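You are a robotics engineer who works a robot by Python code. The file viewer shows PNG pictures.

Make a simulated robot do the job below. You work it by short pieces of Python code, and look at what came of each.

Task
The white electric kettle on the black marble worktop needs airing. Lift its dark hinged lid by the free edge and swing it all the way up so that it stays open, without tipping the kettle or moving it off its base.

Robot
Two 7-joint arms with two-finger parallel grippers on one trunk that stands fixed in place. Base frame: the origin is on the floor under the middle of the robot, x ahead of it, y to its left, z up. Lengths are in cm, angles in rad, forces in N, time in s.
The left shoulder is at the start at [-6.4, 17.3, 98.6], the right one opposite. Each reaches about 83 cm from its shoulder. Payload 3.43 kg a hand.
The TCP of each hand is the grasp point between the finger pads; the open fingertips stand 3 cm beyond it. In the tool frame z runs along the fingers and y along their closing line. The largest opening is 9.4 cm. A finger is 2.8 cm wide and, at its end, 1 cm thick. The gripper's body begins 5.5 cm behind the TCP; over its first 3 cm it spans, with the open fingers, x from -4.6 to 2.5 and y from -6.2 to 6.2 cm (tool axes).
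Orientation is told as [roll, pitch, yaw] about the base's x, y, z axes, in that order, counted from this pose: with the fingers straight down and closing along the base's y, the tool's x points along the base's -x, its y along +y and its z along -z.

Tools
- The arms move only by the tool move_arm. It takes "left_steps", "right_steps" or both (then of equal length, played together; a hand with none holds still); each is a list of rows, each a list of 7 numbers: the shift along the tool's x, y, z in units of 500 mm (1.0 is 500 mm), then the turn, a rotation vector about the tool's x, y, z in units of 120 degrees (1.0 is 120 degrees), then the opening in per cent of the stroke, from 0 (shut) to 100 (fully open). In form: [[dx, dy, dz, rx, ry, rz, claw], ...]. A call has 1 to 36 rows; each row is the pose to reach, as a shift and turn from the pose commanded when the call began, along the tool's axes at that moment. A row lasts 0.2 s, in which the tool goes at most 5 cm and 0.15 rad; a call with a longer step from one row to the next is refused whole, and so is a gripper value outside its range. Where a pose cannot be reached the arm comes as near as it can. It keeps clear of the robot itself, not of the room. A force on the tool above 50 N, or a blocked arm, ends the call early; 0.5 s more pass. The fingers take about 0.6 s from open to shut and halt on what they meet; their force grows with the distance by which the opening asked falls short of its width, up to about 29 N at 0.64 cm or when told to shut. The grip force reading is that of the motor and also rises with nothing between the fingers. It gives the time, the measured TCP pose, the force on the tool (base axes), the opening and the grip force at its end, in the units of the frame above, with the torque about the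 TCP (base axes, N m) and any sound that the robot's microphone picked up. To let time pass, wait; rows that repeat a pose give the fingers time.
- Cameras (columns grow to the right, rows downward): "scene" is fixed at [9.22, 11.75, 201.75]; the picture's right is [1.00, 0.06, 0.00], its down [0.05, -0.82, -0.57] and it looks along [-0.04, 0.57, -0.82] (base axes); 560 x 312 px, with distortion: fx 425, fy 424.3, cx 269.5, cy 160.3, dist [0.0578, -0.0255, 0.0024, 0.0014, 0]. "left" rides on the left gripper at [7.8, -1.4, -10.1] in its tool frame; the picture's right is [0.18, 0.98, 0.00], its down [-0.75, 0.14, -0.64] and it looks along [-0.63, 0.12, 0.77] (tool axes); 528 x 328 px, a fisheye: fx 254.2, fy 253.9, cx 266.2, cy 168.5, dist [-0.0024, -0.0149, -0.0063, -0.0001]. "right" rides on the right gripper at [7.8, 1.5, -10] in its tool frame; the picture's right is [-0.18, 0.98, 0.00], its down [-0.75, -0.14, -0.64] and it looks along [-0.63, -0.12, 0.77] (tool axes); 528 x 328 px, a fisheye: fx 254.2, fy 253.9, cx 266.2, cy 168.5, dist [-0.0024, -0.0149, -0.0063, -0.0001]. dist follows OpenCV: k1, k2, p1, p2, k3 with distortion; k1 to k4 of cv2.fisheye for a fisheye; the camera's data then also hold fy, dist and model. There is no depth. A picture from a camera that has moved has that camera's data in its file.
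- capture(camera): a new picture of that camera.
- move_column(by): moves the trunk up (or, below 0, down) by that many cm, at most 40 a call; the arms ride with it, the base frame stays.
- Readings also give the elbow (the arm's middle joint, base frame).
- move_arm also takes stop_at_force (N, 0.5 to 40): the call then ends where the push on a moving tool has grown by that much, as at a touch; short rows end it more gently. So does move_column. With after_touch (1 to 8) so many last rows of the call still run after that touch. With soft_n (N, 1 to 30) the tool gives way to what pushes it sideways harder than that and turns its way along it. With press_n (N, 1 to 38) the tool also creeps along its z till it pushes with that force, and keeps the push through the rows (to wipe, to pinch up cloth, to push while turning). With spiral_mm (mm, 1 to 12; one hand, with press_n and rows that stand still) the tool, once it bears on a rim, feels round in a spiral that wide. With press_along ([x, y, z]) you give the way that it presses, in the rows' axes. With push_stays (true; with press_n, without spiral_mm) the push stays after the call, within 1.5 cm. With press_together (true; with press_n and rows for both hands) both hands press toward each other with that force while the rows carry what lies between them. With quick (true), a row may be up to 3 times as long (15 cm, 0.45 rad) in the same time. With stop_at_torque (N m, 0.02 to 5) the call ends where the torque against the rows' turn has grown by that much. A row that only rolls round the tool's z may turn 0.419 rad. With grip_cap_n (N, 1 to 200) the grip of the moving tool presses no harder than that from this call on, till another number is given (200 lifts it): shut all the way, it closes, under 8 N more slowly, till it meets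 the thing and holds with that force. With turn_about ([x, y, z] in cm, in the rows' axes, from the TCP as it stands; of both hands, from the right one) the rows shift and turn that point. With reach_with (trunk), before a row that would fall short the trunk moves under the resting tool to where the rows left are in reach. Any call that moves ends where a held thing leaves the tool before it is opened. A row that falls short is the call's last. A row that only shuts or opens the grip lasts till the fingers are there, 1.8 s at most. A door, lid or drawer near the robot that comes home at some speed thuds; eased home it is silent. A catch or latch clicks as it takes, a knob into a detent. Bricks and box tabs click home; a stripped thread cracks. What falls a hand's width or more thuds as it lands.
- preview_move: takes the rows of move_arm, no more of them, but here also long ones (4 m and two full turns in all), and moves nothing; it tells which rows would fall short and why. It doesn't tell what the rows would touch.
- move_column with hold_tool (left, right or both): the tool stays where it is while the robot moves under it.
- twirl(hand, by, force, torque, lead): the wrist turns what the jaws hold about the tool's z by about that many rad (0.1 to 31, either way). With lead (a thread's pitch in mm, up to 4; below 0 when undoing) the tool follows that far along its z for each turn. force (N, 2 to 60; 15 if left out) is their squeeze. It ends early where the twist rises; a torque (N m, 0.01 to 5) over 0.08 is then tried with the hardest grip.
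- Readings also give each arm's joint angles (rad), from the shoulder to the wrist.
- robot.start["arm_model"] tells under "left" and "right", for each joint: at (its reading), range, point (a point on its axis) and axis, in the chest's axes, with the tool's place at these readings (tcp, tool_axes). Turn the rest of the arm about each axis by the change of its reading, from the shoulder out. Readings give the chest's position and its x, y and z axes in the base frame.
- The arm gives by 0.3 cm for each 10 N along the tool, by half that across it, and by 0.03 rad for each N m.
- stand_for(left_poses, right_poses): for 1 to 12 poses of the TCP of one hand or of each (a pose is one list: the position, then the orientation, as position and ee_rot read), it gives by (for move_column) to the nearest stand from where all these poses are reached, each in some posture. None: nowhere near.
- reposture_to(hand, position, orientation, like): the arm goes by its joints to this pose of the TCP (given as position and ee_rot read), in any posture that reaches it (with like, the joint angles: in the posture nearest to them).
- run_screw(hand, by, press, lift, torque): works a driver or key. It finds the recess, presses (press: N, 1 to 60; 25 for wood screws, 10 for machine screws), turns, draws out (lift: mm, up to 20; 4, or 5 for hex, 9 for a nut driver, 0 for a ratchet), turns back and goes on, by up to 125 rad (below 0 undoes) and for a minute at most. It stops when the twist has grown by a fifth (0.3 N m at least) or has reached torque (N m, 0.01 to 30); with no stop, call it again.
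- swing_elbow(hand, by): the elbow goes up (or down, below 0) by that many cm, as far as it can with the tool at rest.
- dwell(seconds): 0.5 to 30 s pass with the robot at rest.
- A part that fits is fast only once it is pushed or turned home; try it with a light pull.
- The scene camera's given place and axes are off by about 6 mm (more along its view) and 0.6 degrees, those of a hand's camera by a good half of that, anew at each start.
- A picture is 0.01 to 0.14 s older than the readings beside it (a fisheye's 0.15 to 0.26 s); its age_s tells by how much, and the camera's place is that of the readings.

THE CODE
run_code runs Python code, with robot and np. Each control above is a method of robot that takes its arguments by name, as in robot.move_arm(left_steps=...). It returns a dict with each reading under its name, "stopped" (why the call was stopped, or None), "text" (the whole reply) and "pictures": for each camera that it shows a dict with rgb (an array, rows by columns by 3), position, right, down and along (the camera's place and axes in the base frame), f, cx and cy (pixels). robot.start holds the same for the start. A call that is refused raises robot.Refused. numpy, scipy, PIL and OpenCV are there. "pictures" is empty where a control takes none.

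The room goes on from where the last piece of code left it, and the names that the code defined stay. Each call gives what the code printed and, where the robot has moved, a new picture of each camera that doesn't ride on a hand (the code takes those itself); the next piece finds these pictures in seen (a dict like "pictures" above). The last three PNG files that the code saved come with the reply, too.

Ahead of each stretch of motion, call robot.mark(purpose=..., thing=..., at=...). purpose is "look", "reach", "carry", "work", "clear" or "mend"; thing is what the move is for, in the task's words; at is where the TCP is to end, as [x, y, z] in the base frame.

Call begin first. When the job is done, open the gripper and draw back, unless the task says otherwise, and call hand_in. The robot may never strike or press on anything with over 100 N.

Request:
begin()

```text
The code runs in /workdir/runs/start0.
time: 0.0
left_position: [28.14, 32.53, 122.28]
left_ee_rot: [0.0, 0.0, 0.001]
left_contact_force: [-0.5, 0.9, 0.1]
left_moment: [-0.01, -0.02, -0.01]
left_finger_gap: 9.41
left_gripper_force: 0.1
left_joint angles: [0.188, 0.021, 0.295, 0.979, -0.403, 1.983, -0.115]
left_elbow: [2.63, 28.19, 127.86]
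right_position: [29.58, 1.42, 122.33]
right_ee_rot: [0.0, -0.003, 0.001]
right_contact_force: [0.0, 0.7, 0.5]
right_moment: [-0.02, 0.0, -0.01]
right_finger_gap: 9.4
right_gripper_force: 0.0
right_joint angles: [-0.995, 0.476, -0.243, 0.782, -0.278, 2.011, 0.641]
right_elbow: [8.73, -13.04, 127.13]
trunk travel left (down, up): [-26.4, 7.2]
chest position: [-9.41, -0.03, 99.05]
chest axes: [[0.9879, -0.0002, -0.1552], [0.0002, 1.0, 0.0], [0.1552, 0.0, 0.9879]]
at 0 s; pictures: scene
```

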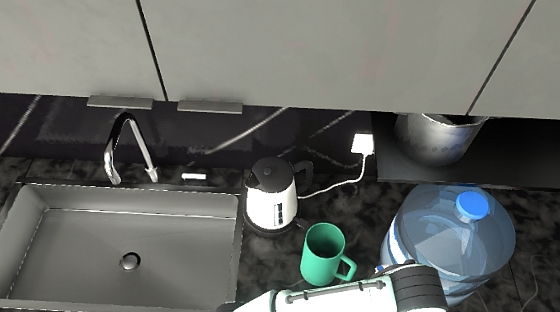

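```python
from PIL import Image
import cv2
print(robot.start.keys())
print(robot.start['arm_model'])
def save(p,name,s=2):
    im=Image.fromarray(p['rgb']); im=im.resize((im.width*s,im.height*s),Image.LANCZOS); im.save(name)
P={}
for c in ['scene','left','right']:
    r=robot.capture(camera=c); p=r['pictures'][c]; P[c]=p
    print(c,{k:v for k,v in p.items() if k!='rgb'})
    save(p,c+'.png')
```

```text
dict_keys(['stopped', 'text', 'time', 'left_position', 'left_ee_rot', 'left_contact_force', 'left_moment', 'left_finger_gap', 'left_gripper_force', 'left_joint angles', 'left_elbow', 'right_position', 'right_ee_rot', 'right_contact_force', 'right_moment', 'right_finger_gap', 'right_gripper_force', 'right_joint angles', 'right_elbow', 'trunk travel left (down, up)', 'chest position', 'chest axes', 'pictures', 'arm_model'])
{'left': {'at': [0.18832, 0.02112, 0.29479, 0.9793, -0.40282, 1.98322, -0.11467], 'range': [[-2.25147, 2.25147], [-1.46608, 2.05949], [-2.56563, 2.56563], [0.03491, 2.56563], [-2.86234, 2.86234], [-2.00713, 2.00713], [-3.00197, 3.00197]], 'point': [[3.0, 11.92, -14.85], [3.0, 17.34, 0.0], [3.2, 20.7, 9.07], [7.2, 28.14, 30.3], [13.26, 30.37, 38.14], [30.19, 32.49, 49.02], [31.28, 32.49, 42.11]], 'axis': [[0.0, 0.3429, 0.9394], [-0.1873, 0.9227, -0.3368], [-0.0207, -0.3465, -0.9378], [0.1061, 0.932, -0.3467], [-0.8368, -0.1047, -0.5374], [-0.113, 0.9934, -0.0177], [-0.1554, -0.0001, 0.9879]], 'slides': [False, False, False, False, False, False, False], 'tcp': [33.38, 32.49, 28.77], 'tool_axes': [[-0.9879, 0.0, -0.1554], [0.0, 1.0, 0.0001], [0.1554, 0.0001, -0.9879]]}, 'right': {'at': [-0.99414, 0.47578, -0.24173, 0.78208, -0.27663, 2.00992, 0.63984], 'range': [[-2.25147, 2.25147], [-1.46608, 2.05949], [-2.56563, 2.56563], [0.03491, 2.56563], [-2.86234,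 2.86234], [-2.00713, 2.00713], [-3.00197, 3.00197]], 'point': [[3.0, -11.92, -14.85], [3.0, -17.34, 0.0], [5.42, -16.8, 9.35], [13.43, -13.02, 30.41], [18.56, -9.53, 38.46], [31.72, 1.39, 49.28], [32.82, 1.39, 42.37]], 'axis': [[0.0, 0.3429, -0.9394], [-0.8383, 0.5122, 0.187], [0.2498, 0.0559, 0.9667], [-0.6979, 0.7025, 0.1397], [0.6503, 0.5396, 0.5348], [-0.5893, 0.8025, -0.0933], [0.1575, 0.0008, -0.9875]], 'slides': [False, False, False, False, False, False, False], 'tcp': [34.95, 1.41, 29.03], 'tool_axes': [[-0.9875, 0.0006, -0.1575], [0.0005, 1.0, 0.0009], [0.1575, 0.0008, -0.9875]]}}
scene {'position': array([  9.22,  11.75, 201.75]), 'right': array([0.9979, 0.0646, 0.    ]), 'down': array([ 0.0531, -0.8208, -0.5687]), 'along': array([-0.0367,  0.5675, -0.8225]), 'f': 425.0, 'cx': 269.5, 'cy': 160.3, 'fy': 424.3, 'dist': array([ 0.0578, -0.0255,  0.0024,  0.0014,  0.    ]), 'model': 'radial', 'age_s': 0.096}
left {'position': array([ 20.28,  31.03, 132.17]), 'right': array([-1.843e-01,  9.828e-01,  3.000e-04]), 'down': array([0.7533, 0.141 , 0.6423]), 'along': array([ 0.6313,  0.1185, -0.7664]), 'f': 254.2, 'cx': 266.2, 'cy': 168.5, 'fy': 253.9, 'dist': array([-0.0024, -0.0149, -0.0063, -0.0001]), 'model': 'fisheye', 'age_s': 0.218}
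right {'position': array([ 21.78,   2.83, 132.29]), 'right': array([1.862e-01, 9.826e-01, 6.000e-04]), 'down': array([ 0.7527, -0.1431,  0.6426]), 'along': array([ 0.6315, -0.1192, -0.7661]), 'f': 254.2, 'cx': 266.2, 'cy': 168.5, 'fy': 253.9, 'dist': array([-0.0024, -0.0149, -0.0063, -0.0001]), 'model': 'fisheye', 'age_s': 0.21}
at 0 s; pictures: scene.png, left.png, right.png
```

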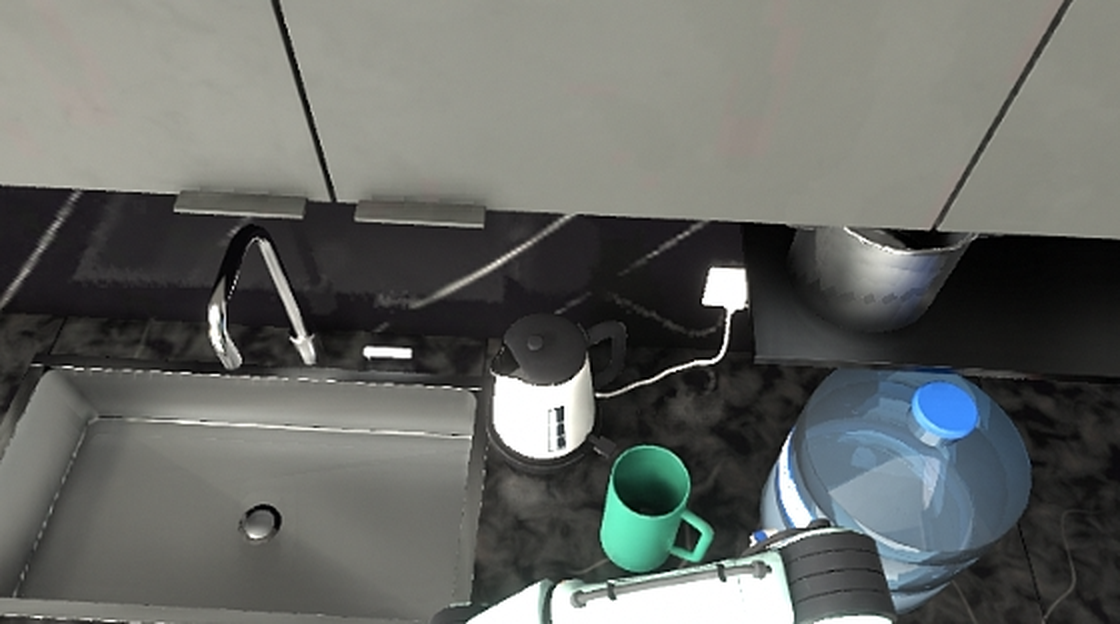

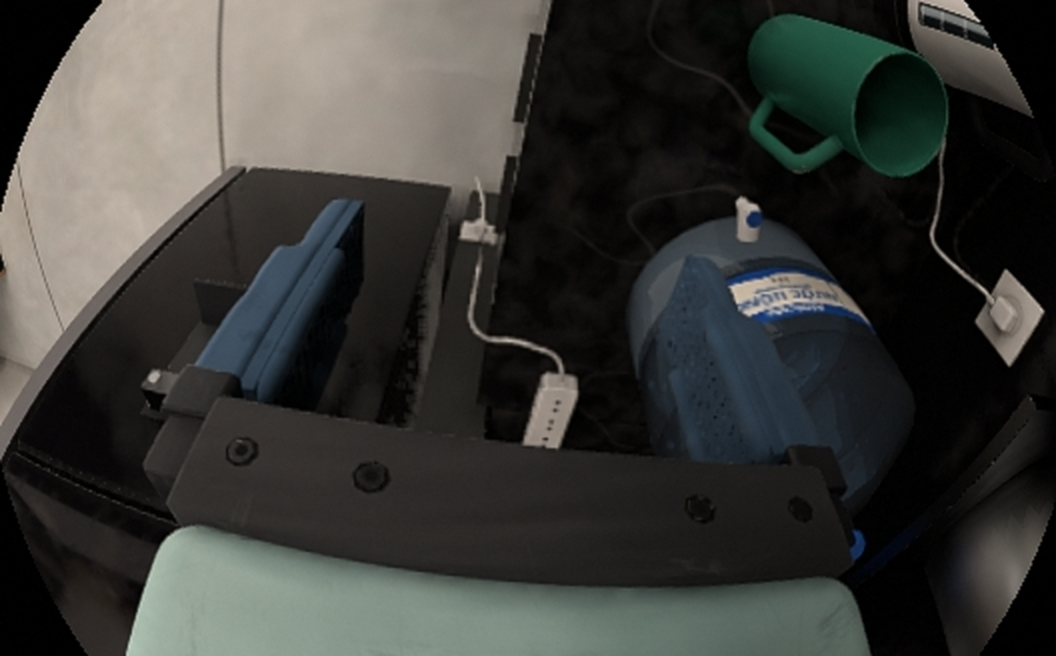

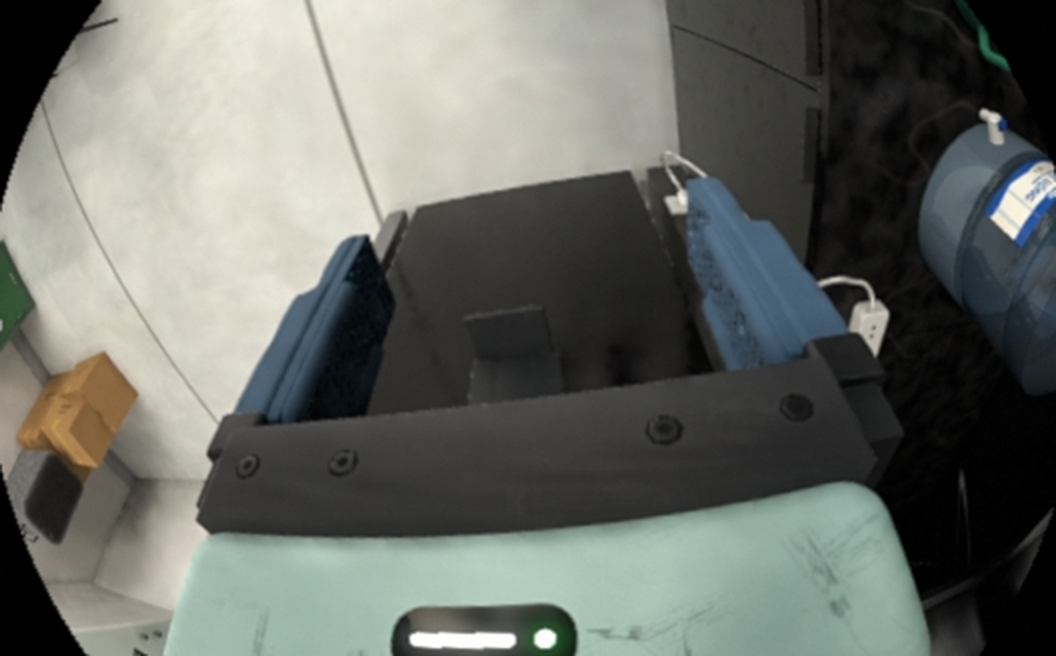

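```python
def crop(p,box,name,s=8,g=0.6):
    x0,y0,x1,y1=box
    a=p['rgb'][y0:y1,x0:x1].astype(float)/255
    a=(a**g*255).astype(np.uint8)
    a=cv2.resize(a,None,fx=s,fy=s,interpolation=cv2.INTER_CUBIC)
    st=10 if (x1-x0)<200 else 20
    for x in range((x0+st-1)//st*st,x1,st):
        X=int((x-x0+.5)*s); cv2.line(a,(X,0),(X,8),(255,255,0),1); cv2.putText(a,str(x),(X-12,20),0,0.35,(255,255,0),1)
    for y in range((y0+st-1)//st*st,y1,st):
        Y=int((y-y0+.5)*s); cv2.line(a,(0,Y),(8,Y),(255,255,0),1); cv2.putText(a,str(y),(10,Y+4),0,0.35,(255,255,0),1)
    Image.fromarray(a).save(name)
def avg(c,n=6):
    ps=[robot.capture(camera=c)['pictures'][c] for i in range(n)]
    p=dict(ps[-1]); p['rgb']=np.mean([q['rgb'].astype(float) for q in ps],0); return p
def ray(p,u,v):
    K=np.array([[p['f'],0,p['cx']],[0,p['fy'],p['cy']],[0,0,1.]])
    pt=np.array([[[u,v]]],float)
    if p['model']=='fisheye': n=cv2.fisheye.undistortPoints(pt,K,np.array(p['dist']))[0,0]
    else: n=cv2.undistortPoints(pt,K,np.array(p['dist']))[0,0]
    d=n[0]*p['right']+n[1]*p['down']+p['along']; return np.array(p['position']),d/np.linalg.norm(d)
def atz(p,u,v,z):
    o,d=ray(p,u,v); return o+d*(z-o[2])/d[2]
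def tri(*rs):
    A=np.zeros((3,3));b=np.zeros(3)
    for o,d in rs:
        M=np.eye(3)-np.outer(d,d);A+=M;b+=M@o
    x=np.linalg.solve(A,b); return x,[np.linalg.norm(np.cross(x-o,d)) for o,d in rs]
def proj(p,X):
    X=np.atleast_2d(X).astype(float)-p['position']
    Y=np.stack([X@p['right'],X@p['down'],X@p['along']],1)
    K=np.array([[p['f'],0,p['cx']],[0,p['fy'],p['cy']],[0,0,1.]])
    if p['model']=='fisheye':
        r=np.hypot(Y[:,0],Y[:,1]);t=np.arctan2(r,Y[:,2]);k=p['dist']
        td=t*(1+k[0]*t**2+k[1]*t**4+k[2]*t**6+k[3]*t**8)
        return np.stack([p['cx']+p['f']*td*Y[:,0]/r,p['cy']+p['fy']*td*Y[:,1]/r],1)
    return cv2.projectPoints(Y,np.zeros(3),np.zeros(3),K,np.array(p['dist']))[0][:,0]
np.set_printoptions(precision=2,suppress=True)
S0=avg('scene',10);L0=avg('left',10);R0=avg('right',3)
crop(S0,(225,140,335,250),'a.png',9,0.55)
crop(L0,(340,0,528,200),'b.png',5,0.55)
crop(S0,(280,120,540,312),'c.png',4,0.6)
```

```text
at 0 s; pictures: a.png, b.png, c.png
```

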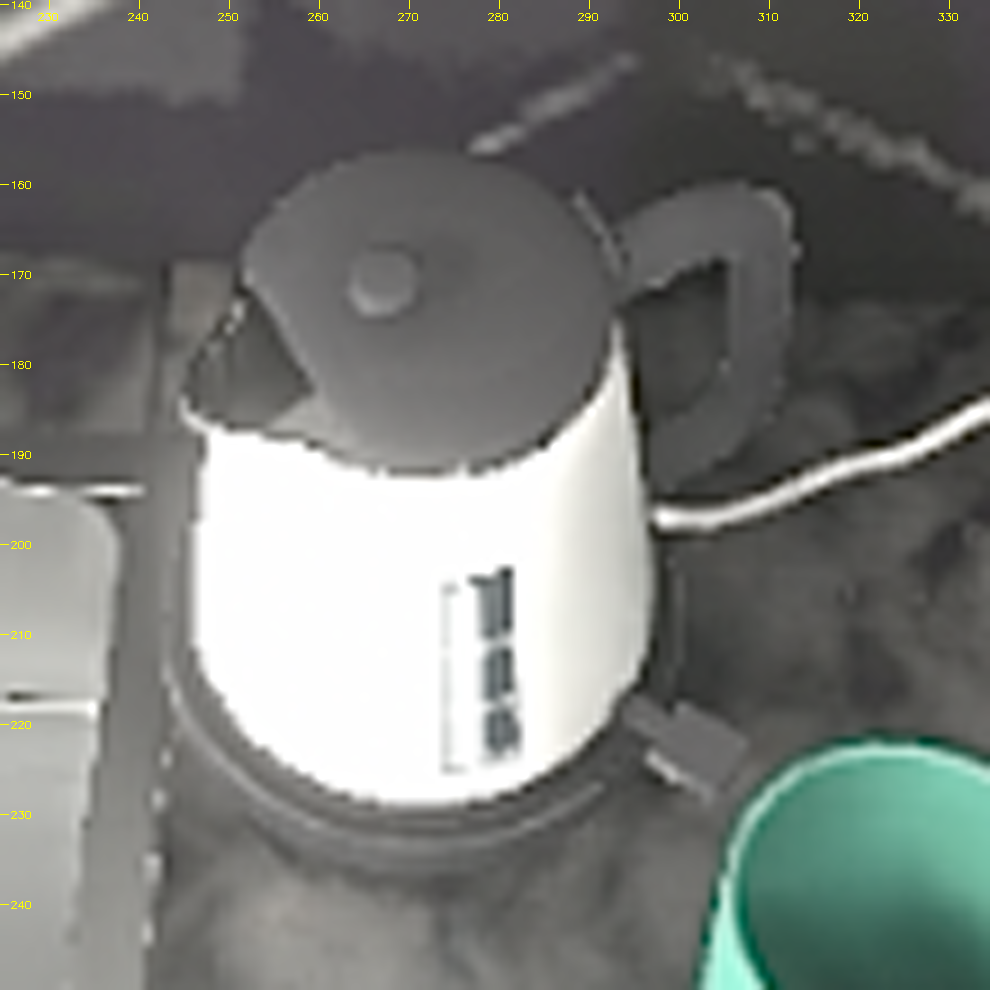

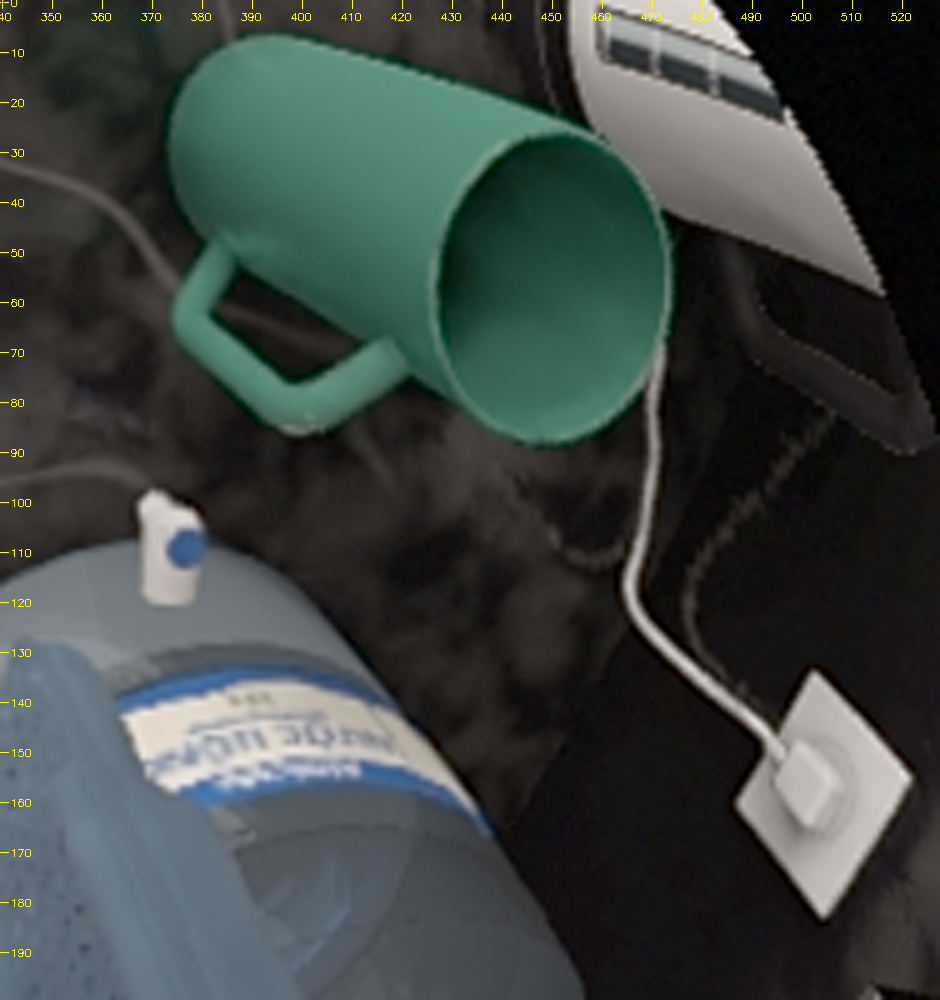

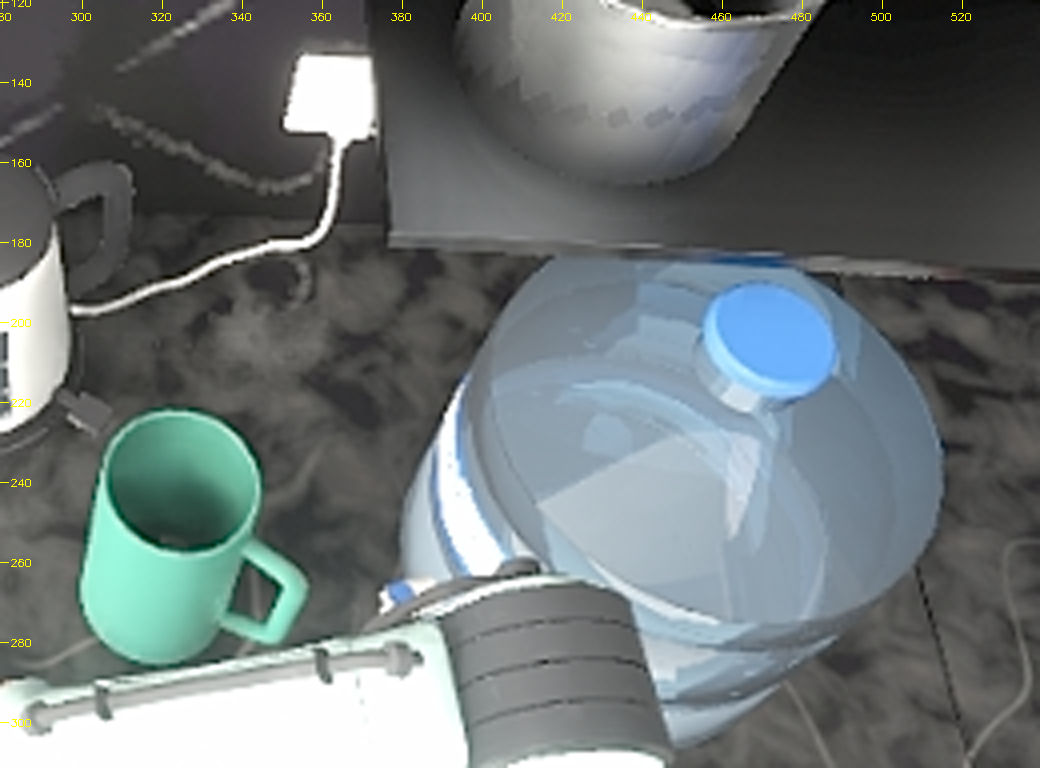

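```python
def T(a,b): return tri(ray(S0,*a),ray(L0,*b))
print('mug top',T((324.8,239.3),(449.5,56.5)))
print('tap blue',T((379,267),(377,109)))
print('socket ll',T((350.5,151.5),(502,133.5)))
print('socket ul',T((354.5,133),(522,155)))
print('gauge bottom',T((280,223),(460,7)))
print('gauge top',T((279.5,203),(495,19)))
print('handle corner',T((310,163),(521,85)))
print('cord bend',T((358,179),(465.5,118)))
print('mug handle',T((353,267),(400,82)))
for z in (100,105,110):
    print(z,'knob',atz(S0,267,170.3,z),'hinge',atz(S0,291.5,165,z),'spout',atz(S0,245,185,z),'edge',atz(S0,252.5,171,z),atz(S0,262,187,z),'dia',np.linalg.norm(atz(S0,251,174,z)-atz(S0,293,174,z)))
for z in (135,140,145,150):
    print(z,'cab',atz(S0,100,96,z),atz(S0,270,106,z),atz(S0,460,115,z), 'handle',atz(S0,178,110,z),atz(S0,242,113,z))
```

```text
mug top (array([ 20.23,  57.4 , 101.77]), [np.float64(0.0195458445699774), np.float64(0.01954584456998793)])
tap blue (array([35.76, 55.33, 91.09]), [np.float64(0.0002596444684563216), np.float64(0.0002596444684357518)])
socket ll (array([28.89, 89.26, 96.47]), [np.float64(0.04803094437284318), np.float64(0.048030944372838724)])
socket ul (array([ 28.78,  89.93, 104.69]), [np.float64(0.05250838769628215), np.float64(0.052508387696284804)])
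gauge bottom (array([ 8.61, 67.82, 88.2 ]), [np.float64(0.09282848079816765), np.float64(0.0928284807981606)])
gauge top (array([ 8.15, 68.94, 98.15]), [np.float64(0.17075618816919086), np.float64(0.17075618816917823)])
handle corner (array([ 16.14,  81.06, 100.88]), [np.float64(0.2495940863712354), np.float64(0.24959408637124736)])
cord bend (array([32.98, 87.35, 84.19]), [np.float64(0.1909880286201774), np.float64(0.190988028620165)])
mug handle (array([ 26.81,  50.5 , 102.23]), [np.float64(0.058206531071220834), np.float64(0.05820653107122254)])
100 knob [  4.19  78.43 100.  ] hinge [ 11.13  80.72 100.  ] spout [ -1.62  73.12 100.  ] edge [  0.07  77.92 100.  ] [  3.18  72.77 100.  ] dia 11.953436459828941
105 knob [  4.44  75.15 105.  ] hinge [ 11.03  77.33 105.  ] spout [ -1.08  70.1  105.  ] edge [  0.52  74.67 105.  ] [  3.47  69.78 105.  ] dia 11.366044004800488
110 knob [  4.68  71.88 110.  ] hinge [ 10.94  73.94 110.  ] spout [ -0.55  67.09 110.  ] edge [  0.97  71.42 110.  ] [  3.77  66.78 110.  ] dia 10.77865154977204
135 cab [-30.64  72.06 135.  ] [  5.45  71.63 135.  ] [ 44.21  71.58 135.  ] handle [-13.54  69.28 135.  ] [ -0.21  69.33 135.  ]
140 cab [-27.65  67.55 140.  ] [  5.73  67.15 140.  ] [ 41.59  67.09 140.  ] handle [-11.83  64.97 140.  ] [  0.5   65.02 140.  ]
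145 cab [-24.66  63.03 145.  ] [  6.01  62.66 145.  ] [ 38.97  62.61 145.  ] handle [-10.13  60.66 145.  ] [  1.21  60.71 145.  ]
150 cab [-21.68  58.51 150.  ] [  6.3   58.18 150.  ] [ 36.35  58.13 150.  ] handle [ -8.42  56.35 150.  ] [  1.91  56.39 150.  ]
at 0 s; pictures: none, as the robot has not moved
```

```python
from scipy.spatial.transform import Rotation as Rot, Slerp
R0m=np.diag([-1.,1,-1])
def rpy2R(r): return Rot.from_euler('xyz',r).as_matrix()@R0m
def R2rpy(R): return Rot.from_matrix(R@R0m.T).as_euler('xyz')
def toolR(az,pitch):
    a=np.radians(az);p=np.radians(pitch)
    z=np.array([np.cos(a)*np.cos(p),np.sin(a)*np.cos(p),-np.sin(p)])
    x=np.array([np.sin(a),-np.cos(a),0]); y=np.cross(z,x)
    return np.stack([x,y,z],1)
cur={'p':np.array(robot.start['left_position']),'R':rpy2R(robot.start['left_ee_rot']),'g':100}
def rows_of(poses):
    rows=[]
    for p,R,g in poses:
        d=cur['R'].T@(np.array(p)-cur['p'])/50
        rv=Rot.from_matrix(cur['R'].T@R).as_rotvec()/np.radians(120)
        rows.append([*map(float,d),*map(float,rv),float(g)])
    return rows
def line(p1,R1,g1,n,p0=None,R0=None,g0=None,ease=True):
    p0=cur['p'] if p0 is None else p0; R0=cur['R'] if R0 is None else R0; g0=cur['g'] if g0 is None else g0
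    sl=Slerp([0,1],Rot.from_matrix([R0,R1])); out=[]
    for i in range(1,n+1):
        t=i/n; s=(3*t*t-2*t**3) if ease else t
        out.append((p0+(np.array(p1)-p0)*s,sl(min(s,1)).as_matrix(),g0+(g1-g0)*s))
    return out
def go(poses,**k):
    r=robot.move_arm(left_steps=rows_of(poses),**k)
    if r['stopped'] is None and 'soft_n' not in k:
        cur['p'],cur['R'],cur['g']=np.array(poses[-1][0]),poses[-1][1],poses[-1][2]
    else:
        cur['p'],cur['R'],cur['g']=np.array(r['left_position']),rpy2R(r['left_ee_rot']),poses[-1][2]
    print(r['text']); return r
E=np.array([1.9,73.5,103.]);az=30
R1=toolR(az,35);p1=E-R1[:,2]*13
print(p1,R1,R2rpy(R1))
path=line(p1,R1,40,26)
print(robot.preview_move(left_steps=rows_of(path))['text'])
for z in (84,100,110,115): print(z,atz(S0,155,181,z),atz(S0,116,182,z),atz(S0,126,114,z))
poses=[]
for tip,pit in [(E,35),(E,15),((5,75,111),30),((12,79,113),30),((14,80,112),20)]:
    R=toolR(az,pit); poses.append([*map(float,np.array(tip)-3*R[:,2]),*map(float,R2rpy(R))])
print(robot.stand_for(left_poses=poses)['text'])
```

```text
[ -7.32  68.18 110.46] [[ 0.5  -0.5   0.71]
 [-0.87 -0.29  0.41]
 [ 0.   -0.82 -0.57]] [-0.96  0.    2.09]
every row is in reach
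84 [-32.63  82.45  84.  ] [-45.05  81.31  84.  ] [-49.27 110.07  84.  ]
100 [-26.94  72.84 100.  ] [-37.68  71.86 100.  ] [-41.32  96.71 100.  ]
110 [-23.39  66.84 110.  ] [-33.07  65.95 110.  ] [-36.35  88.36 110.  ]
115 [-21.61  63.84 115.  ] [-30.76  63.   115.  ] [-33.87  84.19 115.  ]
by: 0.0
at 0 s; pictures: scene
```

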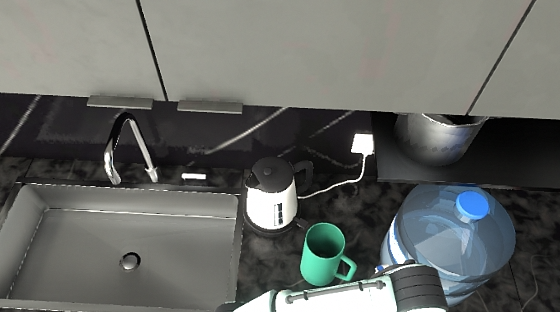

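```python
M=robot.start['arm_model']['left']
Cp=np.array(robot.start['chest position']);CA=np.array(robot.start['chest axes']).T
def fk(q):
    R=np.eye(3);t=np.zeros(3);pts=[]
    for i in range(7):
        a=np.array(M['axis'][i]);a=a/np.linalg.norm(a);p=np.array(M['point'][i])
        pts.append(Cp+CA@(R@p+t))
        Ri=Rot.from_rotvec(a*(q[i]-M['at'][i])).as_matrix()
        t=t+R@(p-Ri@p);R=R@Ri
    return Cp+CA@(R@np.array(M['tcp'])+t),CA@R@np.array(M['tool_axes']).T,np.array(pts)
from scipy.optimize import least_squares
rg=np.array(M['range'])
def ik(p,R,q0):
    def f(q):
        a,b,_=fk(q); return np.r_[a-p,30*Rot.from_matrix(b@R.T).as_rotvec(),0.5*(q-q0)]
    s=least_squares(f,np.clip(q0,rg[:,0]+1e-3,rg[:,1]-1e-3),bounds=(rg[:,0],rg[:,1])); return s.x,np.linalg.norm(s.fun[:6])
q=np.array(M['at']);print(fk(q))
for i,(p,R,g) in enumerate(path):
    q,e=ik(p,R,q)
    if i%3==1: print(i,q,round(e,2),'elbow',fk(q)[2][3],'wrist',fk(q)[2][5])
for tip,pit in [(E,35),(E,15),((5,75,111),30),((12,79,113),30),((14,80,112),40)]:
    R=toolR(az,pit);q,e=ik(np.array(tip)-3*R[:,2],R,q);print(q,round(e,2),'elbow',fk(q)[2][3],'wrist',fk(q)[2][5])
for uv in [(155,181),(133,118),(126,114),(115,125),(108,160),(116,182)]:
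    o,d=ray(S0,*uv); print(uv,o+d*(-32.6-o[0])/d[0])
```

```text
(array([ 28.04,  32.45, 122.29]), array([[-1.,  0.,  0.],
       [ 0.,  1.,  0.],
       [-0.,  0., -1.]]), array([[ -8.75,  11.89,  83.91],
       [ -6.44,  17.31,  98.58],
       [ -4.84,  20.67, 107.51],
       [  2.41,  28.11, 127.87],
       [  9.61,  30.34, 134.67],
       [ 28.03,  32.45, 142.79],
       [ 28.03,  32.45, 135.8 ]]))
1 [ 0.21 -0.01  0.27  1.02 -0.37  1.95 -0.11] 0.0 elbow [  1.46  28.13 128.13] wrist [ 27.19  33.32 142.58]
4 [ 0.29 -0.16  0.14  1.18 -0.23  1.8  -0.1 ] 0.0 elbow [ -3.    27.56 129.17] wrist [ 22.65  36.92 141.51]
7 [ 0.36 -0.33 -0.08  1.37 -0.08  1.62 -0.11] 0.0 elbow [ -8.21  26.11 129.76] wrist [ 15.17  42.15 139.44]
10 [ 0.41 -0.45 -0.34  1.52  0.07  1.45 -0.12] 0.0 elbow [-12.2   24.7  129.64] wrist [  5.99  47.55 136.34]
13 [ 0.41 -0.5  -0.65  1.58  0.24  1.32 -0.12] 0.0 elbow [-14.46  24.48 129.19] wrist [ -3.34  52.1  132.52]
16 [ 0.33 -0.5  -0.98  1.58  0.4   1.22 -0.1 ] 0.0 elbow [-15.87  25.84 128.43] wrist [-11.35  55.46 128.58]
19 [ 0.17 -0.52 -1.26  1.53  0.51  1.14 -0.02] 0.0 elbow [-17.57  27.87 127.17] wrist [-17.2   57.77 125.24]
22 [ 0.04 -0.56 -1.44  1.48  0.55  1.07  0.07] 0.0 elbow [-19.1   29.45 125.88] wrist [-20.68  59.23 123.01]
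25 [-0.   -0.57 -1.49  1.46  0.57  1.04  0.11] 0.0 elbow [-19.66  30.05 125.33] wrist [-21.86  59.77 122.21]
[-0.31 -0.57 -1.62  1.48  0.54  0.81  0.12] 0.01 elbow [-18.44  34.87 123.08] wrist [-14.77  63.87 116.48]
[-0.32 -0.94 -1.44  1.64  0.63  0.59 -0.18] 0.01 elbow [-27.26  34.69 116.39] wrist [-17.76  62.16 109.09]
[-0.34 -0.53 -1.56  1.3   0.54  0.89  0.27] 0.02 elbow [-16.77  35.14 123.64] wrist [-12.63  64.8  122.73]
[-0.76 -0.51 -1.78  1.01  0.37  0.9   0.49] 0.03 elbow [-12.34  39.8  121.2 ] wrist [ -5.63  68.79 124.73]
[-1.14 -0.53 -2.02  0.67  0.1   1.14  0.72] 0.05 elbow [ -7.88  42.97 118.38] wrist [ -1.6   70.95 127.07]
(155, 181) [-32.6   82.4   84.08]
(133, 118) [-32.6   84.54 113.05]
(126, 114) [-32.6   82.05 117.56]
(115, 125) [-32.6   75.47 121.07]
(108, 160) [-32.6   66.74 118.65]
(116, 182) [-32.6   65.35 111.01]
at 0 s; pictures: none, as the robot has not moved
```

```python
R1=toolR(az,40);p1=E-R1[:,2]*11+np.array([0,0,1.0])
path=line(p1,R1,40,27)
robot.mark(purpose='reach',thing="free edge of the kettle's lid",at=[float(v) for v in p1])
r=go(path)
L1=avg('left',6);S1=avg('scene',6)
crop(L1,(0,0,528,328),'a.png',2,0.7)
crop(S1,(180,130,335,260),'b.png',6,0.6)
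```

```text
time: 6.0
left_position: [-5.48, 69.34, 111.15]
left_ee_rot: [-0.875, -0.001, 2.094]
left_contact_force: [0.1, 0.9, 0.6]
left_moment: [-0.02, -0.01, -0.03]
left_finger_gap: 3.65
left_gripper_force: 0.2
left_joint angles: [-0.086, -0.403, -1.67, 1.37, 0.668, 1.138, 0.117]
left_elbow: [-14.88, 31.66, 126.4]
right_position: [29.58, 1.42, 122.33]
right_ee_rot: [0.0, -0.003, -0.001]
right_contact_force: [-0.5, 0.4, -0.4]
right_moment: [0.02, -0.01, 0.0]
right_finger_gap: 9.4
right_gripper_force: 0.1
right_joint angles: [-0.993, 0.476, -0.243, 0.778, -0.278, 2.012, 0.639]
right_elbow: [8.63, -12.91, 126.56]
left joints allow a turn about the tool's z of: [4.189, -2.967]
trunk travel left (down, up): [-26.4, 7.2]
chest position: [-9.42, -0.03, 99.01]
chest axes: [[0.9879, 0.0, -0.1554], [0.0, 1.0, 0.0], [0.1554, 0.0, 0.9879]]
at 6 s; pictures: scene, a.png, b.png
```

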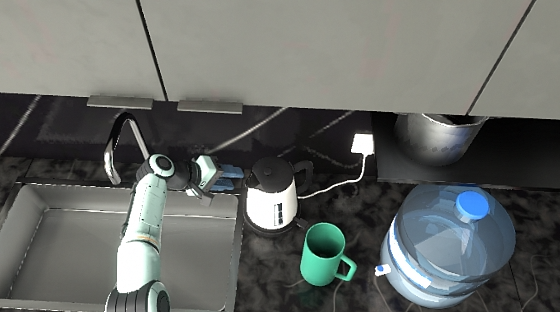

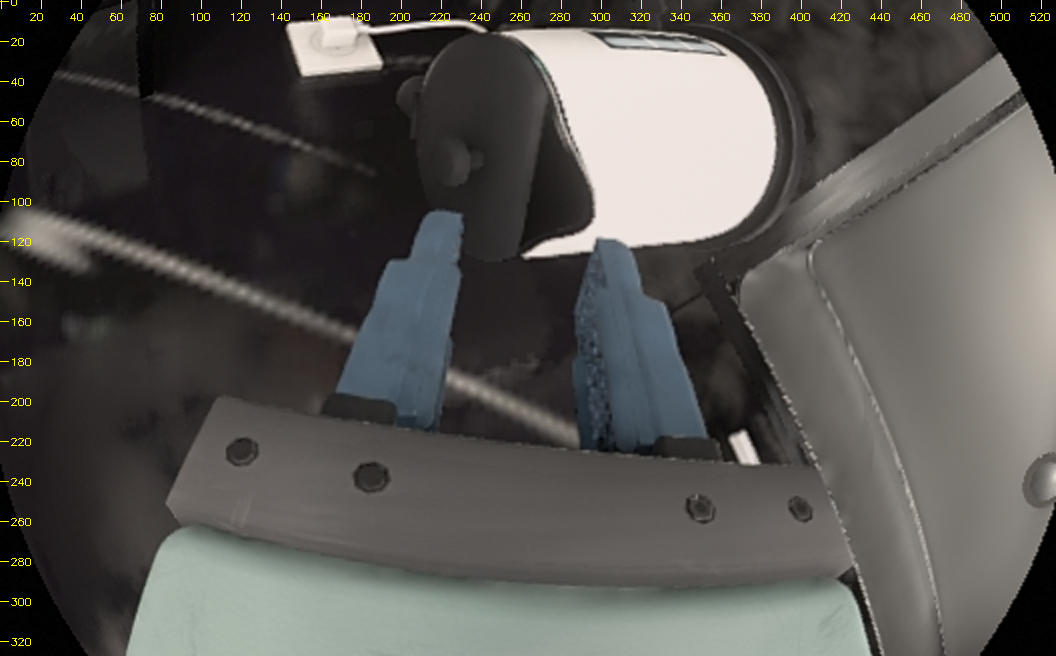

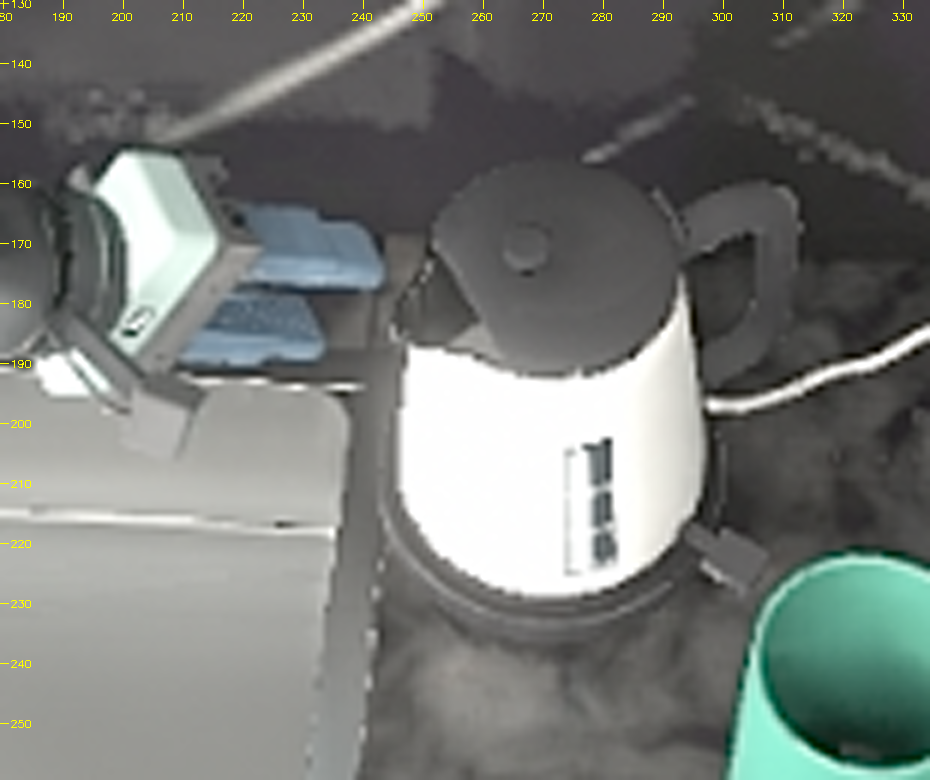

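```python
L1=avg('left',20)
def crop2(p,box,name,s=8,lo=0,hi=90,pts=None):
    q=dict(p);q['rgb']=np.clip((p['rgb']-lo)/(hi-lo),0,1)*255
    crop(q,box,name,s,0.8)
    if pts is not None:
        a=np.array(Image.open(name))
        for u,v in proj(p,pts):
            cv2.circle(a,(int((u-box[0]+.5)*s),int((v-box[1]+.5)*s)),2,(255,0,0),-1)
        Image.fromarray(a).save(name)
crop2(L1,(185,5,325,145),'a.png',8,5,70)
crop2(S0,(235,148,320,205),'b.png',13,10,130)
print({k:v for k,v in L1.items() if k!='rgb'})
```

```text
{'position': array([ -7.49,  59.12, 118.54]), 'right': array([-0.45, -0.47, -0.75]), 'down': array([-0.88,  0.36,  0.3 ]), 'along': array([ 0.13,  0.8 , -0.58]), 'f': 254.2, 'cx': 266.2, 'cy': 168.5, 'fy': 253.9, 'dist': array([-0.  , -0.01, -0.01, -0.  ]), 'model': 'fisheye', 'age_s': 0.205}
at 6 s; pictures: a.png, b.png
```

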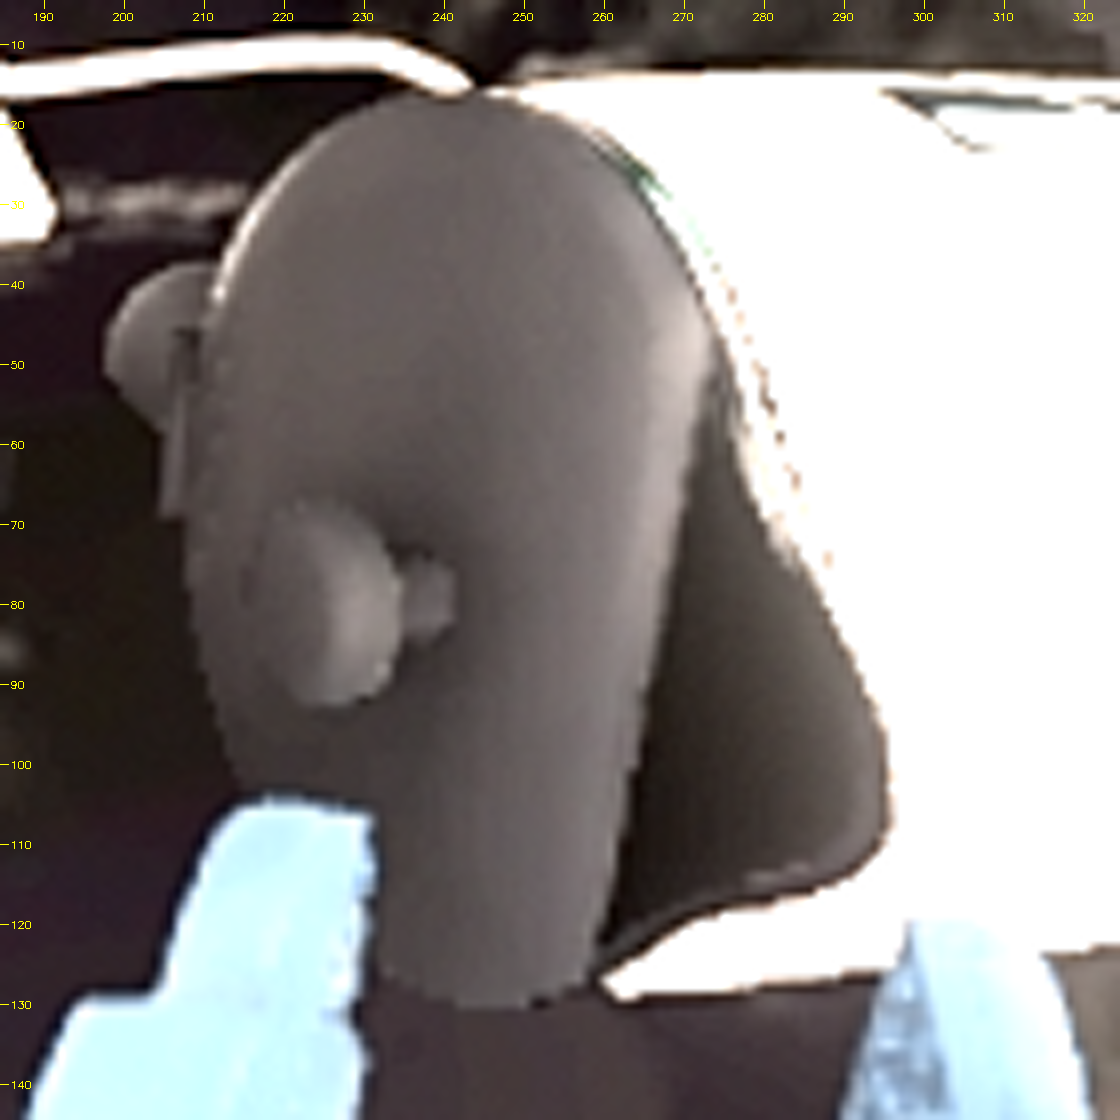

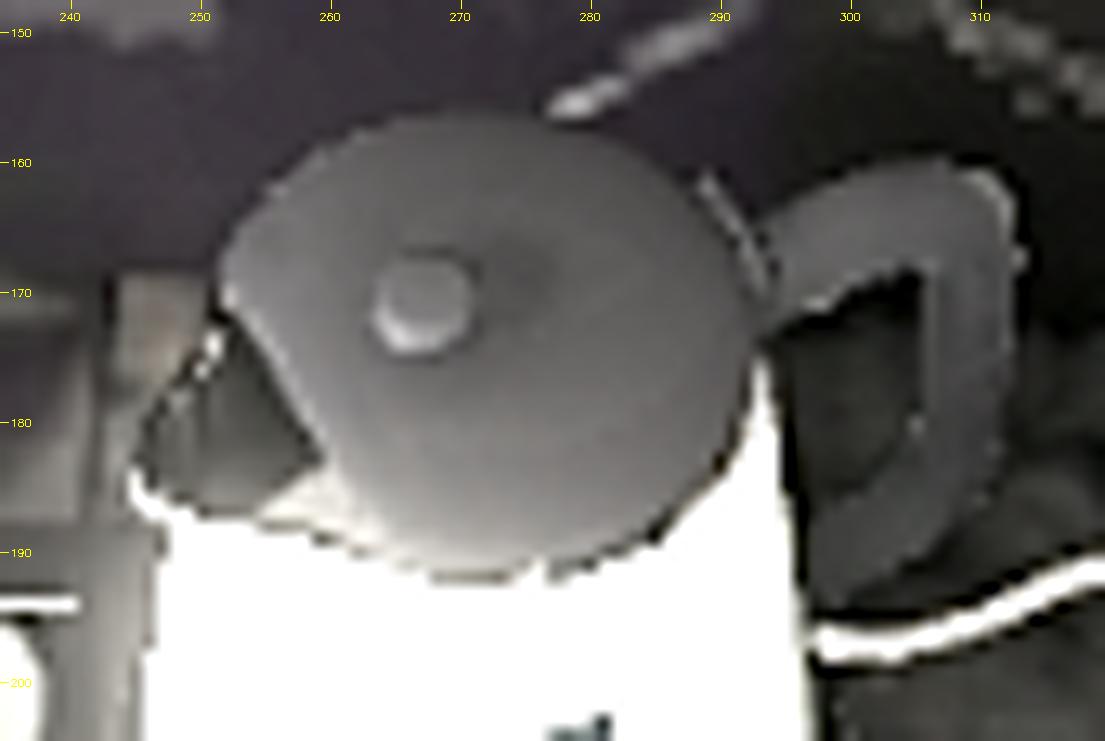

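```python
def T1(a,b): 
    x,e=tri(ray(S0,*a),ray(L1,*b)); return x,round(e[0],2)
print('knob',T1((267.1,170.7),(225.7,80)))
print('spout',T1((245.3,184.7),(295,109)))
print('hinge far',T1((288.5,161),(206.5,69)))
print('hinge near',T1((294,171),(208.5,46)))
print('edge far',T1((251.8,170.8),(258,126)))
print('edge near',T1((263.8,189.6),(274,48)))
print('socket ll',T1((350.5,151.5),(191.5,33)), tri(ray(L0,502,133.5),ray(L1,191.5,33)))
print('socket ul',T1((354.5,133),(150,37.5)), tri(ray(L0,522,155),ray(L1,150,37.5)))
pp=np.array(r['left_position']);RR=rpy2R(r['left_ee_rot'])
pts=[]
for s in(-1,1):
  for x in (-.7,0,.7):
    for y in (1.83,2.83):
        pts.append(pp+RR@np.array([x,s*y,3]))
  for x in (-1.4,1.4):
    for z in (0,-2,-4): pts.append(pp+RR@np.array([x,s*1.83,z]))
crop2(L1,(150,90,370,240),'a.png',5,0,200,pts)
S1=avg('scene',10)
crop2(S1,(200,150,260,200),'b.png',16,0,220,pts)
pp0=np.array(robot.start['left_position']);RR0=rpy2R(robot.start['left_ee_rot'])
pts=[]
for s in(-1,1):
  for x in (-1.4,-.7,0,.7,1.4):
    for z in (3,2,1,0,-2,-4): pts.append(pp0+RR0@np.array([x,s*4.7,z]))
crop2(L0,(305,110,425,240),'c.png',8,0,120,pts)
```

```text
knob (array([  4.22,  75.  , 105.98]), np.float64(0.59))
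spout (array([ -1.5 ,  71.84, 103.43]), np.float64(0.66))
hinge far (array([  9.86,  80.09, 103.84]), np.float64(0.64))
hinge near (array([ 11.43,  77.35, 103.67]), np.float64(0.98))
edge far (array([ -0.31,  75.96, 104.26]), np.float64(0.83))
edge near (array([  3.8 ,  70.63, 103.22]), np.float64(0.5))
socket ll (array([28.81, 90.93, 95.65]), np.float64(0.94)) (array([29.27, 92.21, 95.19]), [np.float64(0.45694624729459854), np.float64(0.45694624729458494)])
socket ul (array([ 28.58,  91.03, 104.46]), np.float64(0.81)) (array([ 29.  ,  92.15, 104.15]), [np.float64(0.45063891438357756), np.float64(0.45063891438358183)])
at 6 s; pictures: a.png, b.png, c.png
```

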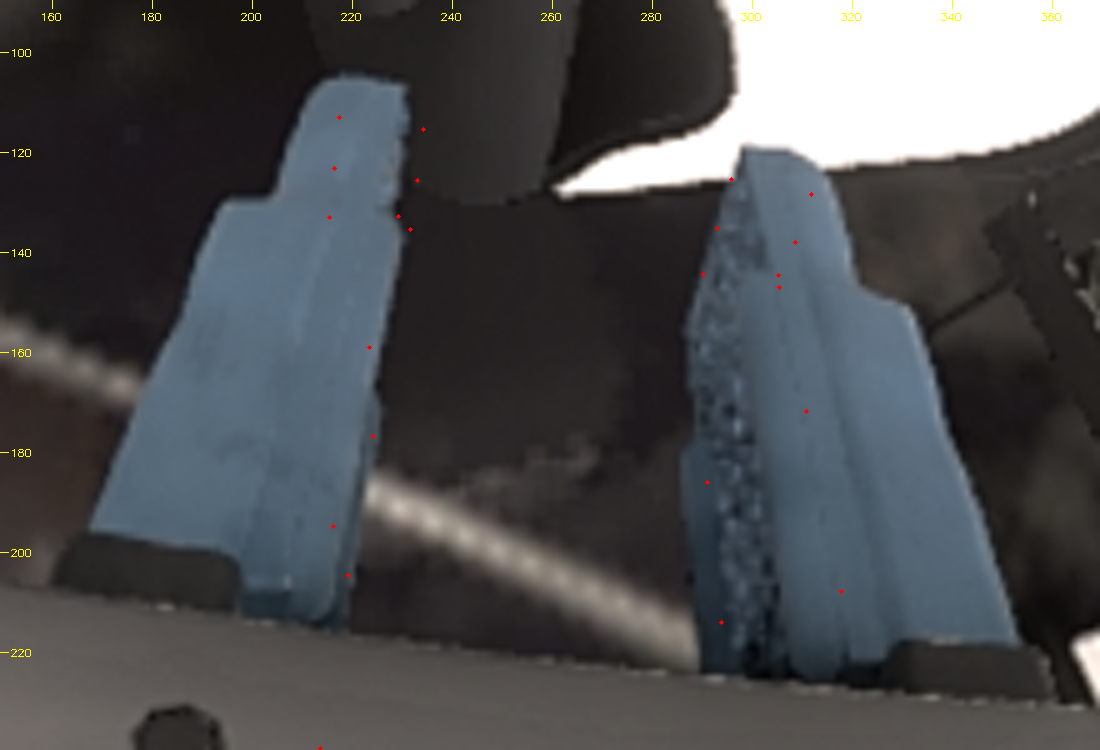

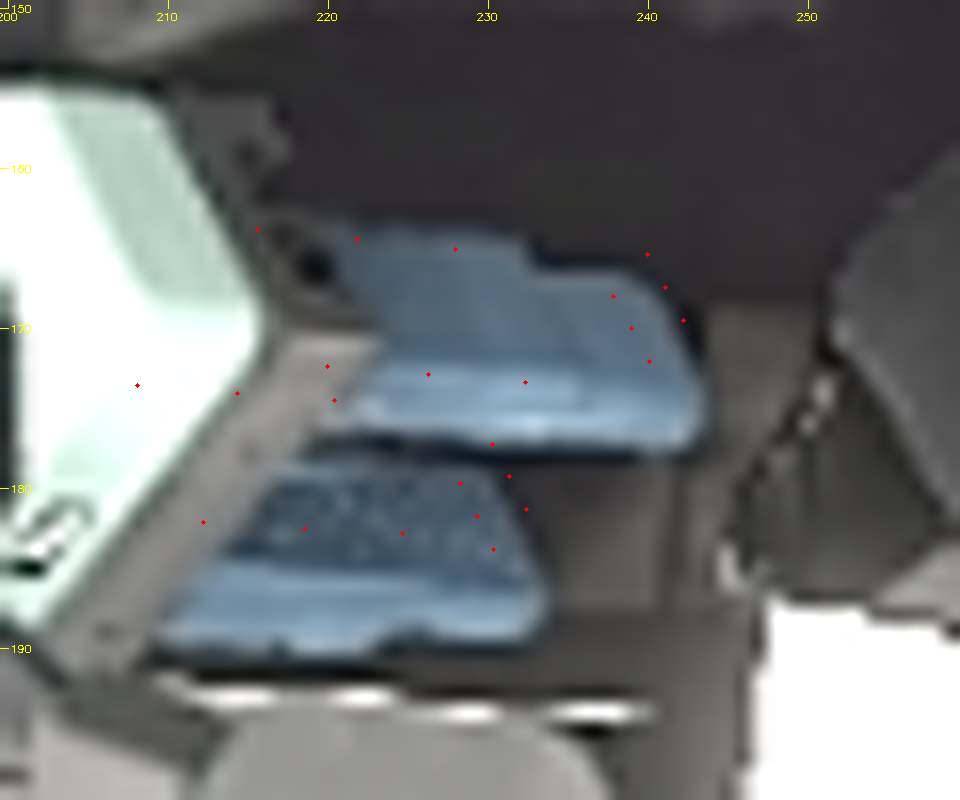

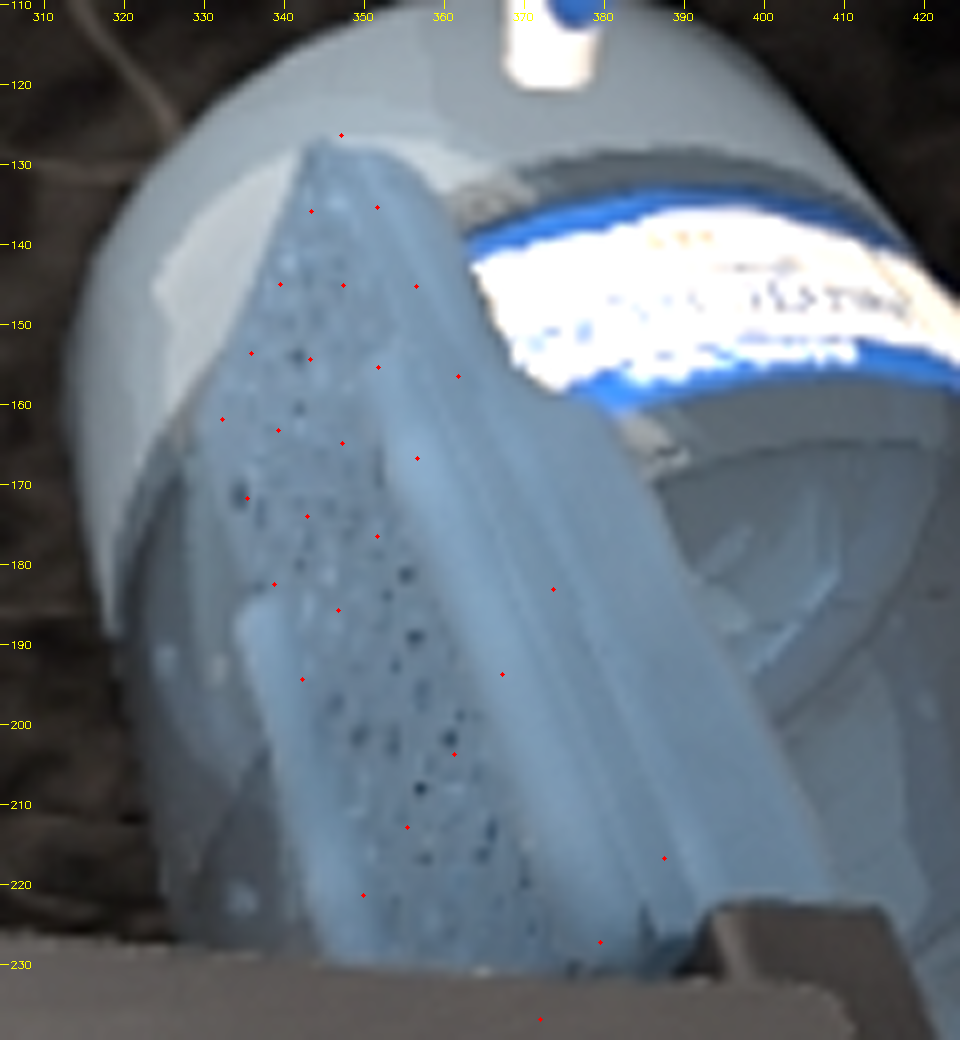

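```python
pp1,RR1=pp.copy(),RR.copy()
crop2(L0,(140,80,220,160),'a.png',10,0,200)
crop2(L1,(200,90,330,170),'b.png',8,0,255)
crop2(L1,(130,0,400,60),'c.png',4,0,255)
```

```text
at 6 s; pictures: a.png, b.png, c.png
```

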